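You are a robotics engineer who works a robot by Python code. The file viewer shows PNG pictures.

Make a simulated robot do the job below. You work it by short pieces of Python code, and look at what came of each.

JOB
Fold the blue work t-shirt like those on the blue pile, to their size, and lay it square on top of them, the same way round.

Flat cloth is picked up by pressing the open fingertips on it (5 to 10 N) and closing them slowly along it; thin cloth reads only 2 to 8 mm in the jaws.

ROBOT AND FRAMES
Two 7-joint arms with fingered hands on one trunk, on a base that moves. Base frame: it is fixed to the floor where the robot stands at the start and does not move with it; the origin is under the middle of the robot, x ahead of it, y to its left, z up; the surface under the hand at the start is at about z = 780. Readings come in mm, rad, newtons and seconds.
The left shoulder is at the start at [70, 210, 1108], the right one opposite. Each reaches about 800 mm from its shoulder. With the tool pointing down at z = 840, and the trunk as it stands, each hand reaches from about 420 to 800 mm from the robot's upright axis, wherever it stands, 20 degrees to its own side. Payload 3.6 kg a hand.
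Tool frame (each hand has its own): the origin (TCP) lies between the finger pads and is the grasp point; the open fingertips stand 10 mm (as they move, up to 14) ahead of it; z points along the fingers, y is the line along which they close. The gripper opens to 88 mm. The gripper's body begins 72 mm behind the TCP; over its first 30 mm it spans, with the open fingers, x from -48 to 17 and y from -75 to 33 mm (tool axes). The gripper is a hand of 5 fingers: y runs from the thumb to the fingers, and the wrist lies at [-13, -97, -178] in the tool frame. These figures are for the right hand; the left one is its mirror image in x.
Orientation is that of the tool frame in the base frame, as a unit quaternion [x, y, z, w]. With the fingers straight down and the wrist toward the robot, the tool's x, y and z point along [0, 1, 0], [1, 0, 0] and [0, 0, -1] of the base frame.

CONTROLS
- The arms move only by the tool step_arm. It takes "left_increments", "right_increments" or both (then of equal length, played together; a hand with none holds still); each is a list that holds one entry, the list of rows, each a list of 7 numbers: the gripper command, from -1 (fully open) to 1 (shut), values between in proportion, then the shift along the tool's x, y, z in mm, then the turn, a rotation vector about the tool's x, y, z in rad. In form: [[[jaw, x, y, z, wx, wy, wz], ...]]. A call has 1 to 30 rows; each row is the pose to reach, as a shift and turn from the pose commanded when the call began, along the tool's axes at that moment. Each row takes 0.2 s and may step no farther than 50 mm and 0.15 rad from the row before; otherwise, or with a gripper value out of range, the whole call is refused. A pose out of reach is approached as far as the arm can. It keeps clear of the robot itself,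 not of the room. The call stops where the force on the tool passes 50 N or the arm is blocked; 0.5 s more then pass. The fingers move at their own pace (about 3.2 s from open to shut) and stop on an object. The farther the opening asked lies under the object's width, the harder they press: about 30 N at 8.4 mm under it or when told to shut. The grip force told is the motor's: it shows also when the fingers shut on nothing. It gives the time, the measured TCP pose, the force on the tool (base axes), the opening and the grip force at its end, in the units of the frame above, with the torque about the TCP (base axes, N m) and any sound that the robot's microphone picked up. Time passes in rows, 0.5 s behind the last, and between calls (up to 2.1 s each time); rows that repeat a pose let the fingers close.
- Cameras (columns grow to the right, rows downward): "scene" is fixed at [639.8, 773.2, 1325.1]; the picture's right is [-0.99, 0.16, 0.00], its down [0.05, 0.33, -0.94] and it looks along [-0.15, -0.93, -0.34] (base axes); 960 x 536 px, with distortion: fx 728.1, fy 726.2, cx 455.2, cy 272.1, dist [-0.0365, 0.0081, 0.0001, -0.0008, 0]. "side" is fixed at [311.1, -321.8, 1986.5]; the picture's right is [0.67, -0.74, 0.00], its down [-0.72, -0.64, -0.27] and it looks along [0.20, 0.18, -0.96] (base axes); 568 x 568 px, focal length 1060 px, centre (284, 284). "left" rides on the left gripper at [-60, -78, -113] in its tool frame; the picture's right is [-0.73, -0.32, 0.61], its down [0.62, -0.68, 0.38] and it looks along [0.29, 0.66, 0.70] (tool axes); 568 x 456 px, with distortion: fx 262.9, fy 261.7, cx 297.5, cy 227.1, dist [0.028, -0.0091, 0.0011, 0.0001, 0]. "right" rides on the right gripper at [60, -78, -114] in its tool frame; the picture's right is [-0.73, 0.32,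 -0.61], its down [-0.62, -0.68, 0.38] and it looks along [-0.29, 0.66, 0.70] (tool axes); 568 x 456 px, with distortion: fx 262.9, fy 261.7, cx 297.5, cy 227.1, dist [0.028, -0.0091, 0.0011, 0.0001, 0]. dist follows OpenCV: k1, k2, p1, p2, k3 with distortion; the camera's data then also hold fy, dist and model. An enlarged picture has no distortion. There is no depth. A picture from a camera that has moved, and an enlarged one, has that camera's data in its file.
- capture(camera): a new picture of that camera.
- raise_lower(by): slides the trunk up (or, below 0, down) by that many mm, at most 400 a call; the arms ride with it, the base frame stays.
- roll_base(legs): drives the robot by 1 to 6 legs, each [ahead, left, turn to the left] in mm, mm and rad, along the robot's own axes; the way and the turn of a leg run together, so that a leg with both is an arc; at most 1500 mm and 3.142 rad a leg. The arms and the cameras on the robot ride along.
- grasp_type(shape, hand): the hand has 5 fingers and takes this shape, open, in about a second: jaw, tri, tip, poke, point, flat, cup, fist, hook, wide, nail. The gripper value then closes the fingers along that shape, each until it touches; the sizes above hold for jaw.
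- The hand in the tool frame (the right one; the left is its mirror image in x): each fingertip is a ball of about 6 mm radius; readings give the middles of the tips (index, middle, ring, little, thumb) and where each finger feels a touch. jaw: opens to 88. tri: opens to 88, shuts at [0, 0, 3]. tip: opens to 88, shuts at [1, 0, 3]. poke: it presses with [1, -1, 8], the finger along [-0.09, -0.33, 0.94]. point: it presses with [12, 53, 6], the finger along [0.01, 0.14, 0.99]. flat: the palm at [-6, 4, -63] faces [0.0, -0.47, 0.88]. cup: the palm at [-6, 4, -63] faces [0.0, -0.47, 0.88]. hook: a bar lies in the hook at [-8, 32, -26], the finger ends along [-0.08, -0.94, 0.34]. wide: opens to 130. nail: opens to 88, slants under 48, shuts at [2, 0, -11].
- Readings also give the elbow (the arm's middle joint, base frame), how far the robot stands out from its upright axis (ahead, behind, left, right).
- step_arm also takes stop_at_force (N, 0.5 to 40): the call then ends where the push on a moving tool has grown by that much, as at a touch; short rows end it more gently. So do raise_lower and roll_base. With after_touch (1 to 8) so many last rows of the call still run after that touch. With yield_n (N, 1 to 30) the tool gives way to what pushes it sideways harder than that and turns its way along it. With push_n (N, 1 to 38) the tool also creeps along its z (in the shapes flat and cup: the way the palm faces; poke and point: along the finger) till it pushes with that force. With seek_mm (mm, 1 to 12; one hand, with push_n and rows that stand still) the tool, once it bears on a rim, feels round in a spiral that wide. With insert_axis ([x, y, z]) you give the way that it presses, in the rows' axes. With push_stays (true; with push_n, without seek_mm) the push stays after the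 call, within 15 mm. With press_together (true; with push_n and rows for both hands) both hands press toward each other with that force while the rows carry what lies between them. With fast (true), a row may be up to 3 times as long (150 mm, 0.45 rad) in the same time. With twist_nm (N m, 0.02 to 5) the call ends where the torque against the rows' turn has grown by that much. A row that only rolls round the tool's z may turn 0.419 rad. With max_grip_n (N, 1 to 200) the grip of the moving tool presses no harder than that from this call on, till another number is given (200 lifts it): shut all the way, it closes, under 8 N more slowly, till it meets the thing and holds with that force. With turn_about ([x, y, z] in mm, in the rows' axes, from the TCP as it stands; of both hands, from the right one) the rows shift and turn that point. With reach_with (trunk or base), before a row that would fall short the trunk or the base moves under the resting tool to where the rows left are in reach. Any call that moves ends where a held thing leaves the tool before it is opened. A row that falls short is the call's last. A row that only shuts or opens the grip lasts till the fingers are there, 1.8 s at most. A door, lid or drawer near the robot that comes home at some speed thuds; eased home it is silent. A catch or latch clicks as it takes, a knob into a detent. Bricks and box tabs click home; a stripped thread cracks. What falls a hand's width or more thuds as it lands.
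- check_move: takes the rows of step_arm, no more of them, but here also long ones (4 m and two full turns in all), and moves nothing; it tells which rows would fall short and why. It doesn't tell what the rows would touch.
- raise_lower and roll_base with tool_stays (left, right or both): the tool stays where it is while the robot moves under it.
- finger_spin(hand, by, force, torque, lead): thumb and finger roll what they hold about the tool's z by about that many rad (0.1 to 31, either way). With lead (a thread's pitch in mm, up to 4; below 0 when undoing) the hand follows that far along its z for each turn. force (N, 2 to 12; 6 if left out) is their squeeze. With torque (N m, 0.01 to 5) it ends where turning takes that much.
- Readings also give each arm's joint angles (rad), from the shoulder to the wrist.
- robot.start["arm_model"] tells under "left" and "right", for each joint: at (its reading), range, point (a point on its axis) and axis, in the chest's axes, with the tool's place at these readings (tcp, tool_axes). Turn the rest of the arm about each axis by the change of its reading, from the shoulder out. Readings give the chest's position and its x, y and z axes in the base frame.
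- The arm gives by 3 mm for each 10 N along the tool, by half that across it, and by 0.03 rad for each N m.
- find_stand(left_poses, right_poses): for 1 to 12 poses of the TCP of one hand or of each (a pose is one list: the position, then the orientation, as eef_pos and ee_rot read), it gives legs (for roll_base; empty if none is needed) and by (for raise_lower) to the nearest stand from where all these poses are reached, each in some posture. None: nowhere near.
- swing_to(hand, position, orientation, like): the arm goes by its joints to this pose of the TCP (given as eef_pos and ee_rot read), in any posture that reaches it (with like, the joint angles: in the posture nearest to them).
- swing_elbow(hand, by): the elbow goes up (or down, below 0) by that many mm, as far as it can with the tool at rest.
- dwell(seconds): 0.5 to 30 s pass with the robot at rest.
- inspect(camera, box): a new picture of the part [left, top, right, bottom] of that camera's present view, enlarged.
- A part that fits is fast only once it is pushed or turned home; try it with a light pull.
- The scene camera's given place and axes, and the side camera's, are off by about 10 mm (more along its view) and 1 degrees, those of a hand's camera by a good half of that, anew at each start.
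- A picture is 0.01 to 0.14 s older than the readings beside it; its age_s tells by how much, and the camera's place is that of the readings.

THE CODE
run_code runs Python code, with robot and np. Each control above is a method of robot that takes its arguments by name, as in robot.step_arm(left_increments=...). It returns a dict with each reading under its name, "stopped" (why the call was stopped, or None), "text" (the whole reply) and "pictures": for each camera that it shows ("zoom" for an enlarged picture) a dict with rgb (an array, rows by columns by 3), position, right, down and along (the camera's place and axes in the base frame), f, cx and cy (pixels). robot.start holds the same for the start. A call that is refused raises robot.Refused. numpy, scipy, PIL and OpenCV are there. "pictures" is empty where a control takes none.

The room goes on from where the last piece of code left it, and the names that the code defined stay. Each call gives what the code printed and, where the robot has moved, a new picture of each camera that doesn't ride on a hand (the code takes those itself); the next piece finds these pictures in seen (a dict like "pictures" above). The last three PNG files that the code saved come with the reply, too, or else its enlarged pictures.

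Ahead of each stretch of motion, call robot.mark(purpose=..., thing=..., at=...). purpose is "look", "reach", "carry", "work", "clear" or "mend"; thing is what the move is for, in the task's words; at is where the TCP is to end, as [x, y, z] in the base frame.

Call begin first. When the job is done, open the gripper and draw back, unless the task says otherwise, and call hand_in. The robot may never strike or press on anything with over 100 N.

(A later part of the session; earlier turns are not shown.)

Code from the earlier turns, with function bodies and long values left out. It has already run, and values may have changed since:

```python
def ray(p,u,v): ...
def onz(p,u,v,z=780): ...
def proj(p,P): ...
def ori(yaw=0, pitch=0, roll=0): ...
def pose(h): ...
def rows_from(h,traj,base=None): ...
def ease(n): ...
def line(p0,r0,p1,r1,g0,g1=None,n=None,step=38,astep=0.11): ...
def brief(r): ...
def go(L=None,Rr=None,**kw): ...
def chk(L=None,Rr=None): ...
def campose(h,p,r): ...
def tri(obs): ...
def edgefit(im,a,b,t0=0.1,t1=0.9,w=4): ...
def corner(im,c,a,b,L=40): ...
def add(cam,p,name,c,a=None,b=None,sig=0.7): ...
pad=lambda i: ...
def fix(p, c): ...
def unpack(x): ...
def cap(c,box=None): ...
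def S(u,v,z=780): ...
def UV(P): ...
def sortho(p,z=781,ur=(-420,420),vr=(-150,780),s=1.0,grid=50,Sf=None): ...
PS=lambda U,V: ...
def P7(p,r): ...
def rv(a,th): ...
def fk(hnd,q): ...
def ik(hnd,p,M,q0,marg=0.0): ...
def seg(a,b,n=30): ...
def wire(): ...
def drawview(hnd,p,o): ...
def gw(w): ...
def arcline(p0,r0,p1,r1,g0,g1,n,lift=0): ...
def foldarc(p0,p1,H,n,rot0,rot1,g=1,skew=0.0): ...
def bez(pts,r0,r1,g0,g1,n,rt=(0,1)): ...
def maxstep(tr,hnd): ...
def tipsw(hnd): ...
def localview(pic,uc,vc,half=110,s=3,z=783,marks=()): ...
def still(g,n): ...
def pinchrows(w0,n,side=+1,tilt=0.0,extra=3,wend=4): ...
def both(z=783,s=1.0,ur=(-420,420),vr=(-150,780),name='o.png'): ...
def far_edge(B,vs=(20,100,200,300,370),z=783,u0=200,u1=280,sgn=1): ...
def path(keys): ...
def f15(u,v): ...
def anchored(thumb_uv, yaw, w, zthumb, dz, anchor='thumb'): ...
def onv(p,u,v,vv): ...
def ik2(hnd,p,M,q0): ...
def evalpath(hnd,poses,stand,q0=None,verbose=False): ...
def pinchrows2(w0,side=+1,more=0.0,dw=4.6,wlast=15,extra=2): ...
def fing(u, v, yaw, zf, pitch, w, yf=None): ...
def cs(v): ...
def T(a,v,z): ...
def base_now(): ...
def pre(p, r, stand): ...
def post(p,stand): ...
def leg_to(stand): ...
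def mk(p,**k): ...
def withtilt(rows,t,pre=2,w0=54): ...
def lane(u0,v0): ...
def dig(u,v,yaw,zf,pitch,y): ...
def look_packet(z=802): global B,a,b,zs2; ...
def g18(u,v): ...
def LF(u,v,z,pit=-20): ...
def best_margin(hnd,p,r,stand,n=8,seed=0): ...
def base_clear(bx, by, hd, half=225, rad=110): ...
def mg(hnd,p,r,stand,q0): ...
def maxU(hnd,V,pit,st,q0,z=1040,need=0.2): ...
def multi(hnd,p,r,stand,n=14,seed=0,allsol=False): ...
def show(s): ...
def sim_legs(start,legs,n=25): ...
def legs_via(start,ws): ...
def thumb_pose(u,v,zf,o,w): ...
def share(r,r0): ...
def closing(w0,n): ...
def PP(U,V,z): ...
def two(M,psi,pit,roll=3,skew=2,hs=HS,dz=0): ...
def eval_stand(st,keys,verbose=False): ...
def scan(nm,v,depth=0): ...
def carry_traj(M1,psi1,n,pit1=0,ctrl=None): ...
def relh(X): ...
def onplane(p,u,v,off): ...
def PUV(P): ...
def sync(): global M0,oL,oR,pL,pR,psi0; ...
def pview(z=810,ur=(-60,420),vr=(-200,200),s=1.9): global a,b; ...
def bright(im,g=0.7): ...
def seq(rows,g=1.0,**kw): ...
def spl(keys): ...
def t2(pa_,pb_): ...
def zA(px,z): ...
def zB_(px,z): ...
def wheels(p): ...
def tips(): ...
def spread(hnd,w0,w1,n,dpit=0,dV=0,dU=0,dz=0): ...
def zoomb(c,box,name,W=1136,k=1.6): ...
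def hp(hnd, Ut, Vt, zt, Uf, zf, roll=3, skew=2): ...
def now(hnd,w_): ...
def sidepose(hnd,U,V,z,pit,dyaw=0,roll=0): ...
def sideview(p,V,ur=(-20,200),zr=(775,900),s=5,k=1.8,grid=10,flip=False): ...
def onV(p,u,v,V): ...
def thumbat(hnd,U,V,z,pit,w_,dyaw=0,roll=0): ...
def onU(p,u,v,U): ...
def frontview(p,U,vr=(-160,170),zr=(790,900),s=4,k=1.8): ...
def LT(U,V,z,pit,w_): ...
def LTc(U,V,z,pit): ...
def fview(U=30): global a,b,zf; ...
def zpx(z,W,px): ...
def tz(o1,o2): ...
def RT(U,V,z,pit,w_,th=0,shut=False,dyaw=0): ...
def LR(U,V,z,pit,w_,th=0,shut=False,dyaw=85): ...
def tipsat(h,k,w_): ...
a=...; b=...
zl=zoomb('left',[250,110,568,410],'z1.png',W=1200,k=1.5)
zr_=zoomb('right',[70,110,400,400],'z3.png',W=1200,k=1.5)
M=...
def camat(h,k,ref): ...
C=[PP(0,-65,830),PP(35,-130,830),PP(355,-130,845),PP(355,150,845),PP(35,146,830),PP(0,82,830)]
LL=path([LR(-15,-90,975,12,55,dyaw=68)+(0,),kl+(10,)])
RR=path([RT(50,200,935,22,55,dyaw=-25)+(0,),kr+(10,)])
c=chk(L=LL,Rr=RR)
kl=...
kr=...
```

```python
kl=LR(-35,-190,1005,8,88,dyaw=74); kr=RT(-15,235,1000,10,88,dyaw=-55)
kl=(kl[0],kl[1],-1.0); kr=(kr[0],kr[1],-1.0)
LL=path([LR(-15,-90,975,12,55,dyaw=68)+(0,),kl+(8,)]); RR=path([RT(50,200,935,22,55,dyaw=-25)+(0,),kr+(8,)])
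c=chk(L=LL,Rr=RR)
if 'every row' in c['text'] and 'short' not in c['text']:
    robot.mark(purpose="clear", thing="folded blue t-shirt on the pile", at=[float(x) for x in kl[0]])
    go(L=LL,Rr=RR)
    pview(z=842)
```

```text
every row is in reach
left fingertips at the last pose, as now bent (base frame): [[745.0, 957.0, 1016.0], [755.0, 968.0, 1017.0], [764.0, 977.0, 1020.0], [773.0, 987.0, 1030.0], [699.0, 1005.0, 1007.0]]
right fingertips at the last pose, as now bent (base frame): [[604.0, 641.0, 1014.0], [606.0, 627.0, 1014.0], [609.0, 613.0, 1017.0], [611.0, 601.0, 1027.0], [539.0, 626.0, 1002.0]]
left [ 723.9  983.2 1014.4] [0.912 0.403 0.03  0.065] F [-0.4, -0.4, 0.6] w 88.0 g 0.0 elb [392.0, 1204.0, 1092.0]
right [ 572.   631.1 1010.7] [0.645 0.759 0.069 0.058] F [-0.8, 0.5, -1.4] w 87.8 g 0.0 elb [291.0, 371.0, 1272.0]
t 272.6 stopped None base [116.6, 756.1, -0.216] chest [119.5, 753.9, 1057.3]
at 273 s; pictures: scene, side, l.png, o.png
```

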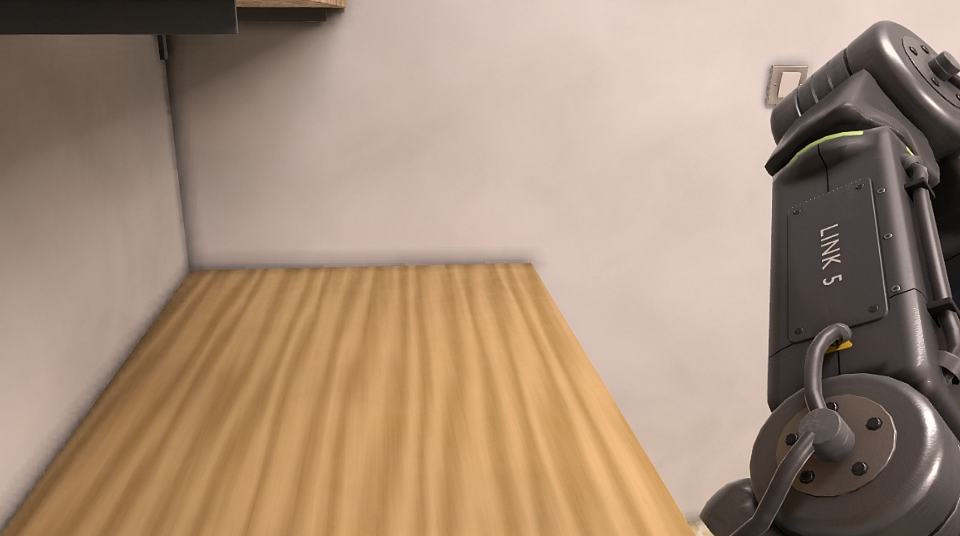

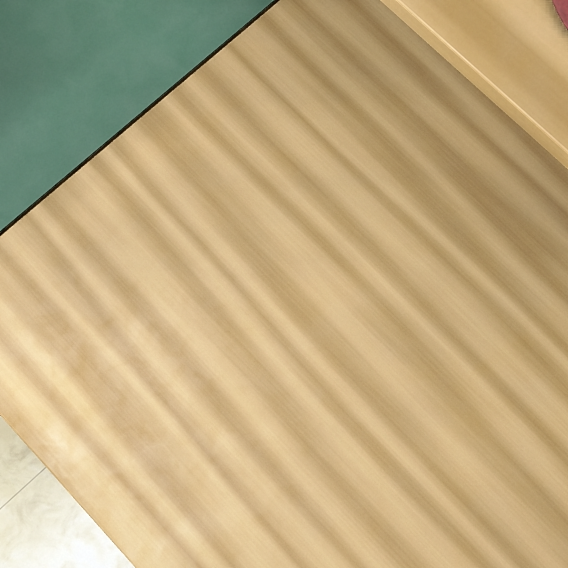

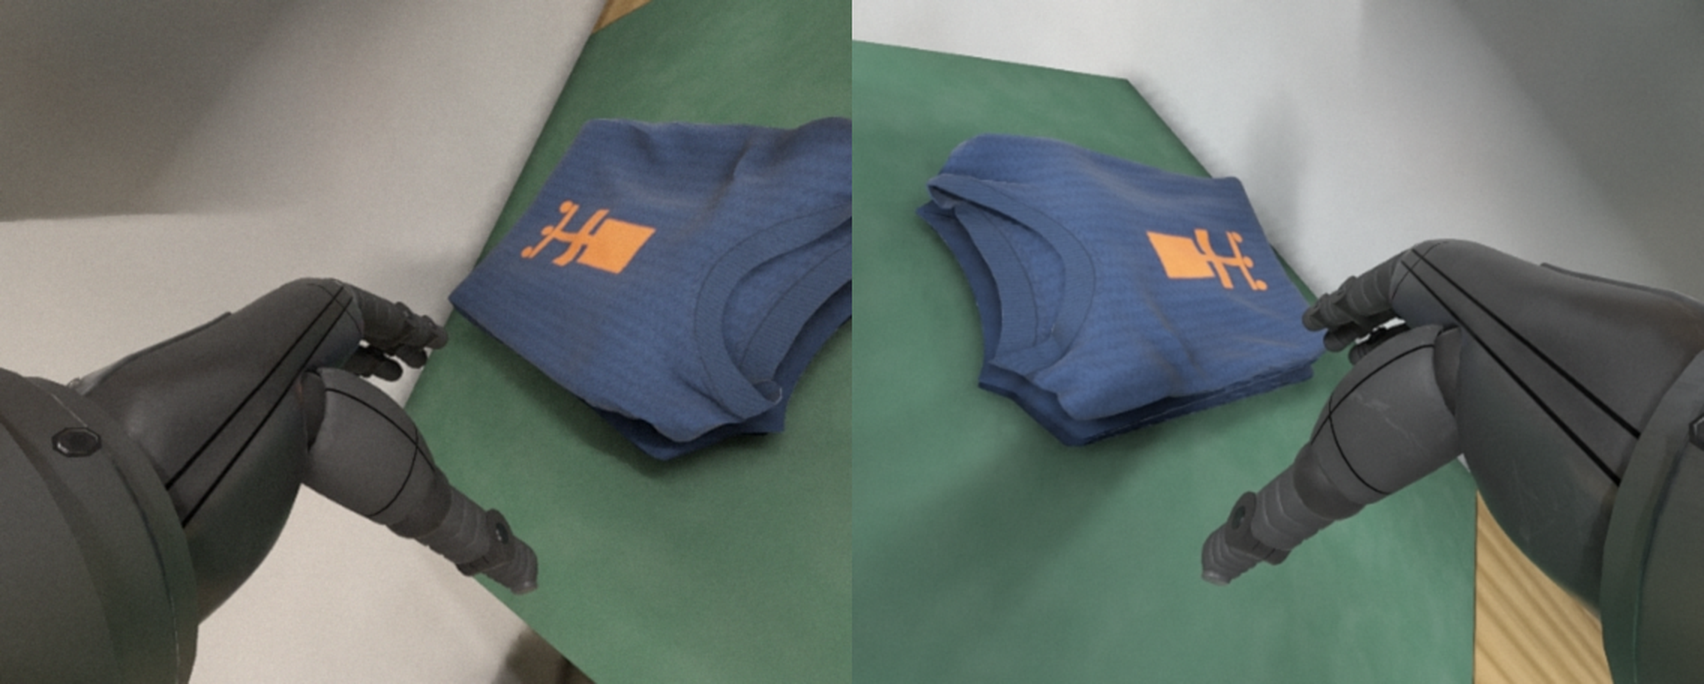

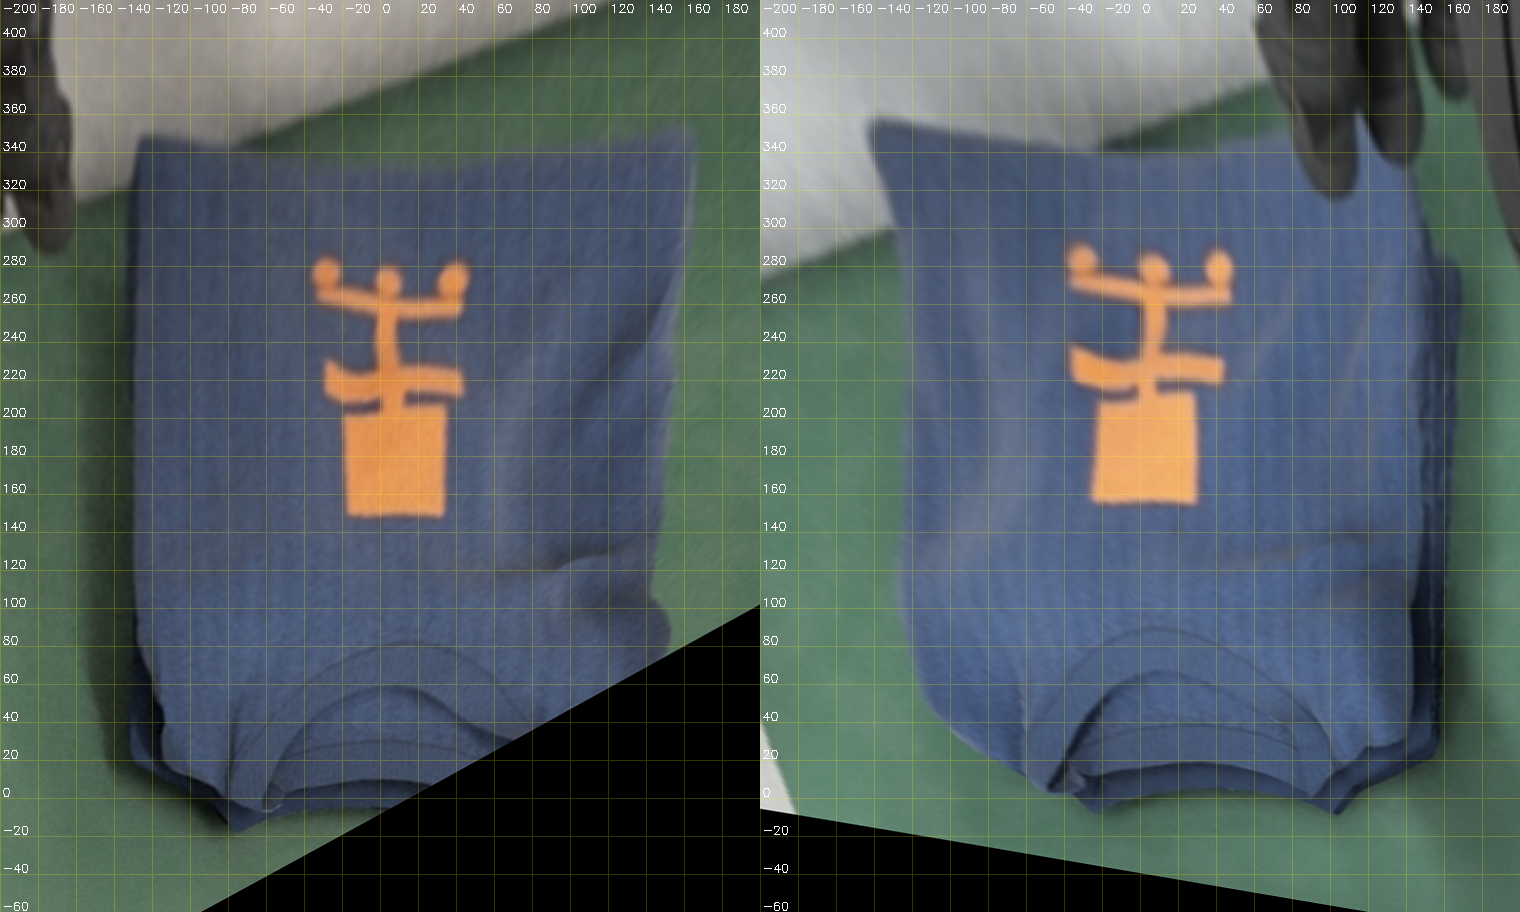

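```python
print('far L',t2((453,295),(1238,178)))
print('mid wheel',t2((547,231),(1246,262)))
print('far R',[zA((590,120),z) for z in (845,850,855)])
print('far mid',[zA((520,215),z) for z in (832,838)],[zB_((1277,255),z) for z in (832,838)])
zl=zoomb('left',[280,60,568,320],'z1.png',W=1100,k=1.6)
zr_=zoomb('right',[30,70,340,320],'z3.png',W=1100,k=1.6)
```

```text
far L (array([ 327.4, -120.1,  855.2]), [array([-1.6, -1.4]), array([-1.8,  1. ])])
mid wheel (array([278.4,   6.1, 837.3]), [array([-0.8, -0.6]), array([-0.8,  0.4])])
far R [array([340.9, 159.9]), array([333.2, 154.6]), array([325.4, 149.2])]
far mid [array([349.8,  19.2]), array([340.7,  15.9])] [array([360., -13.]), array([350.4,  -8. ])]
at 273 s; pictures: z1.png, z3.png
```

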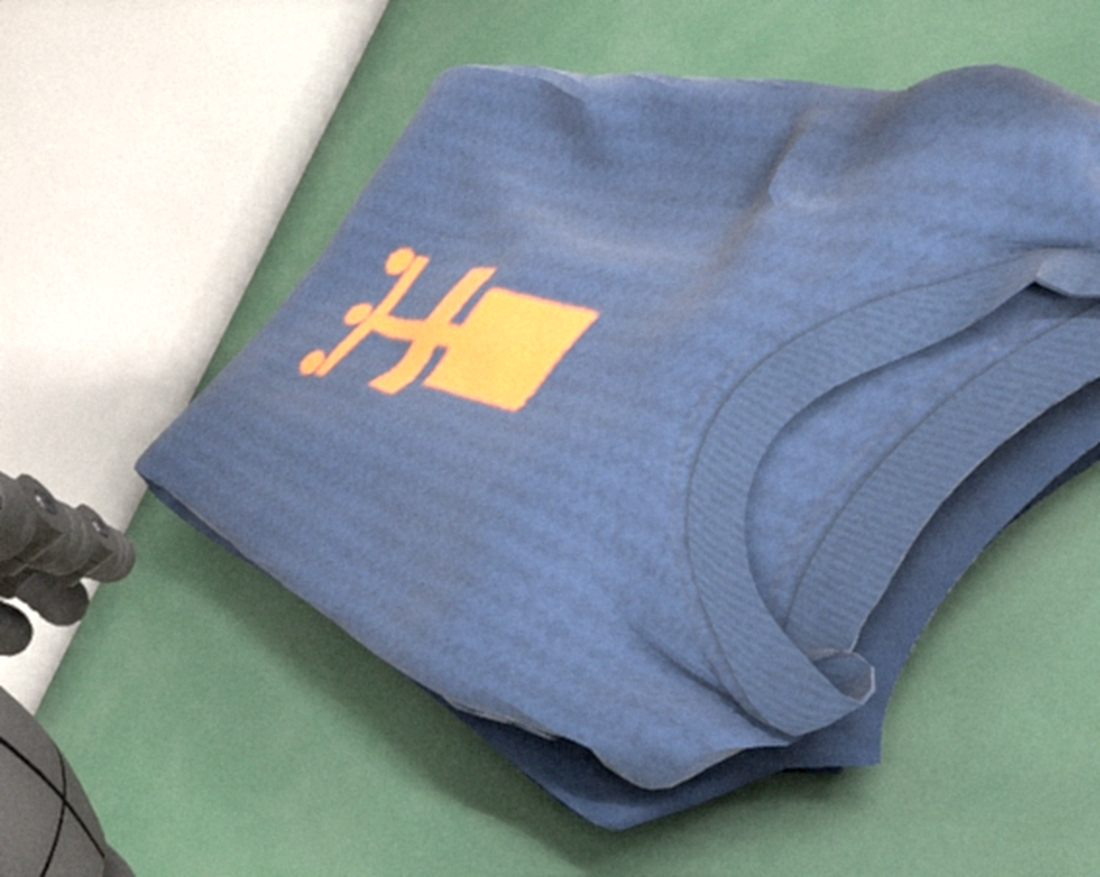

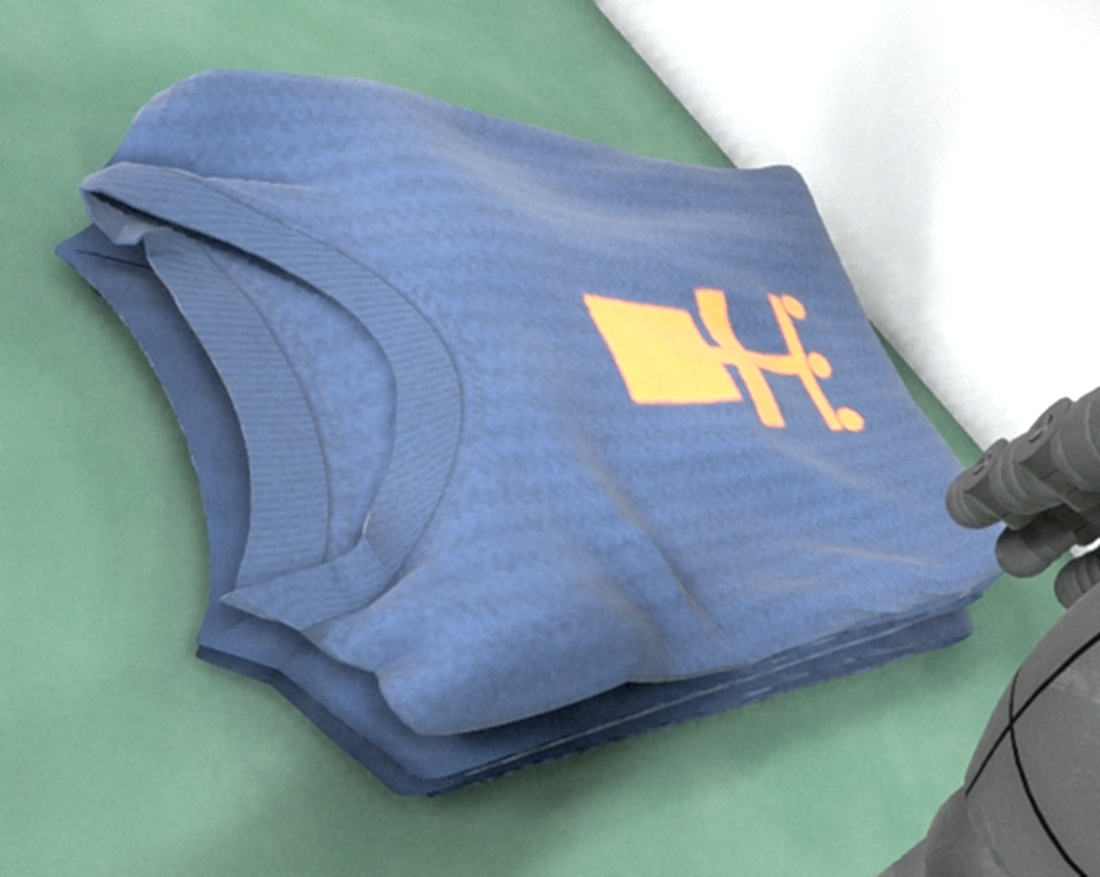

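Request:
hand_in()

```text
Handed in.
```

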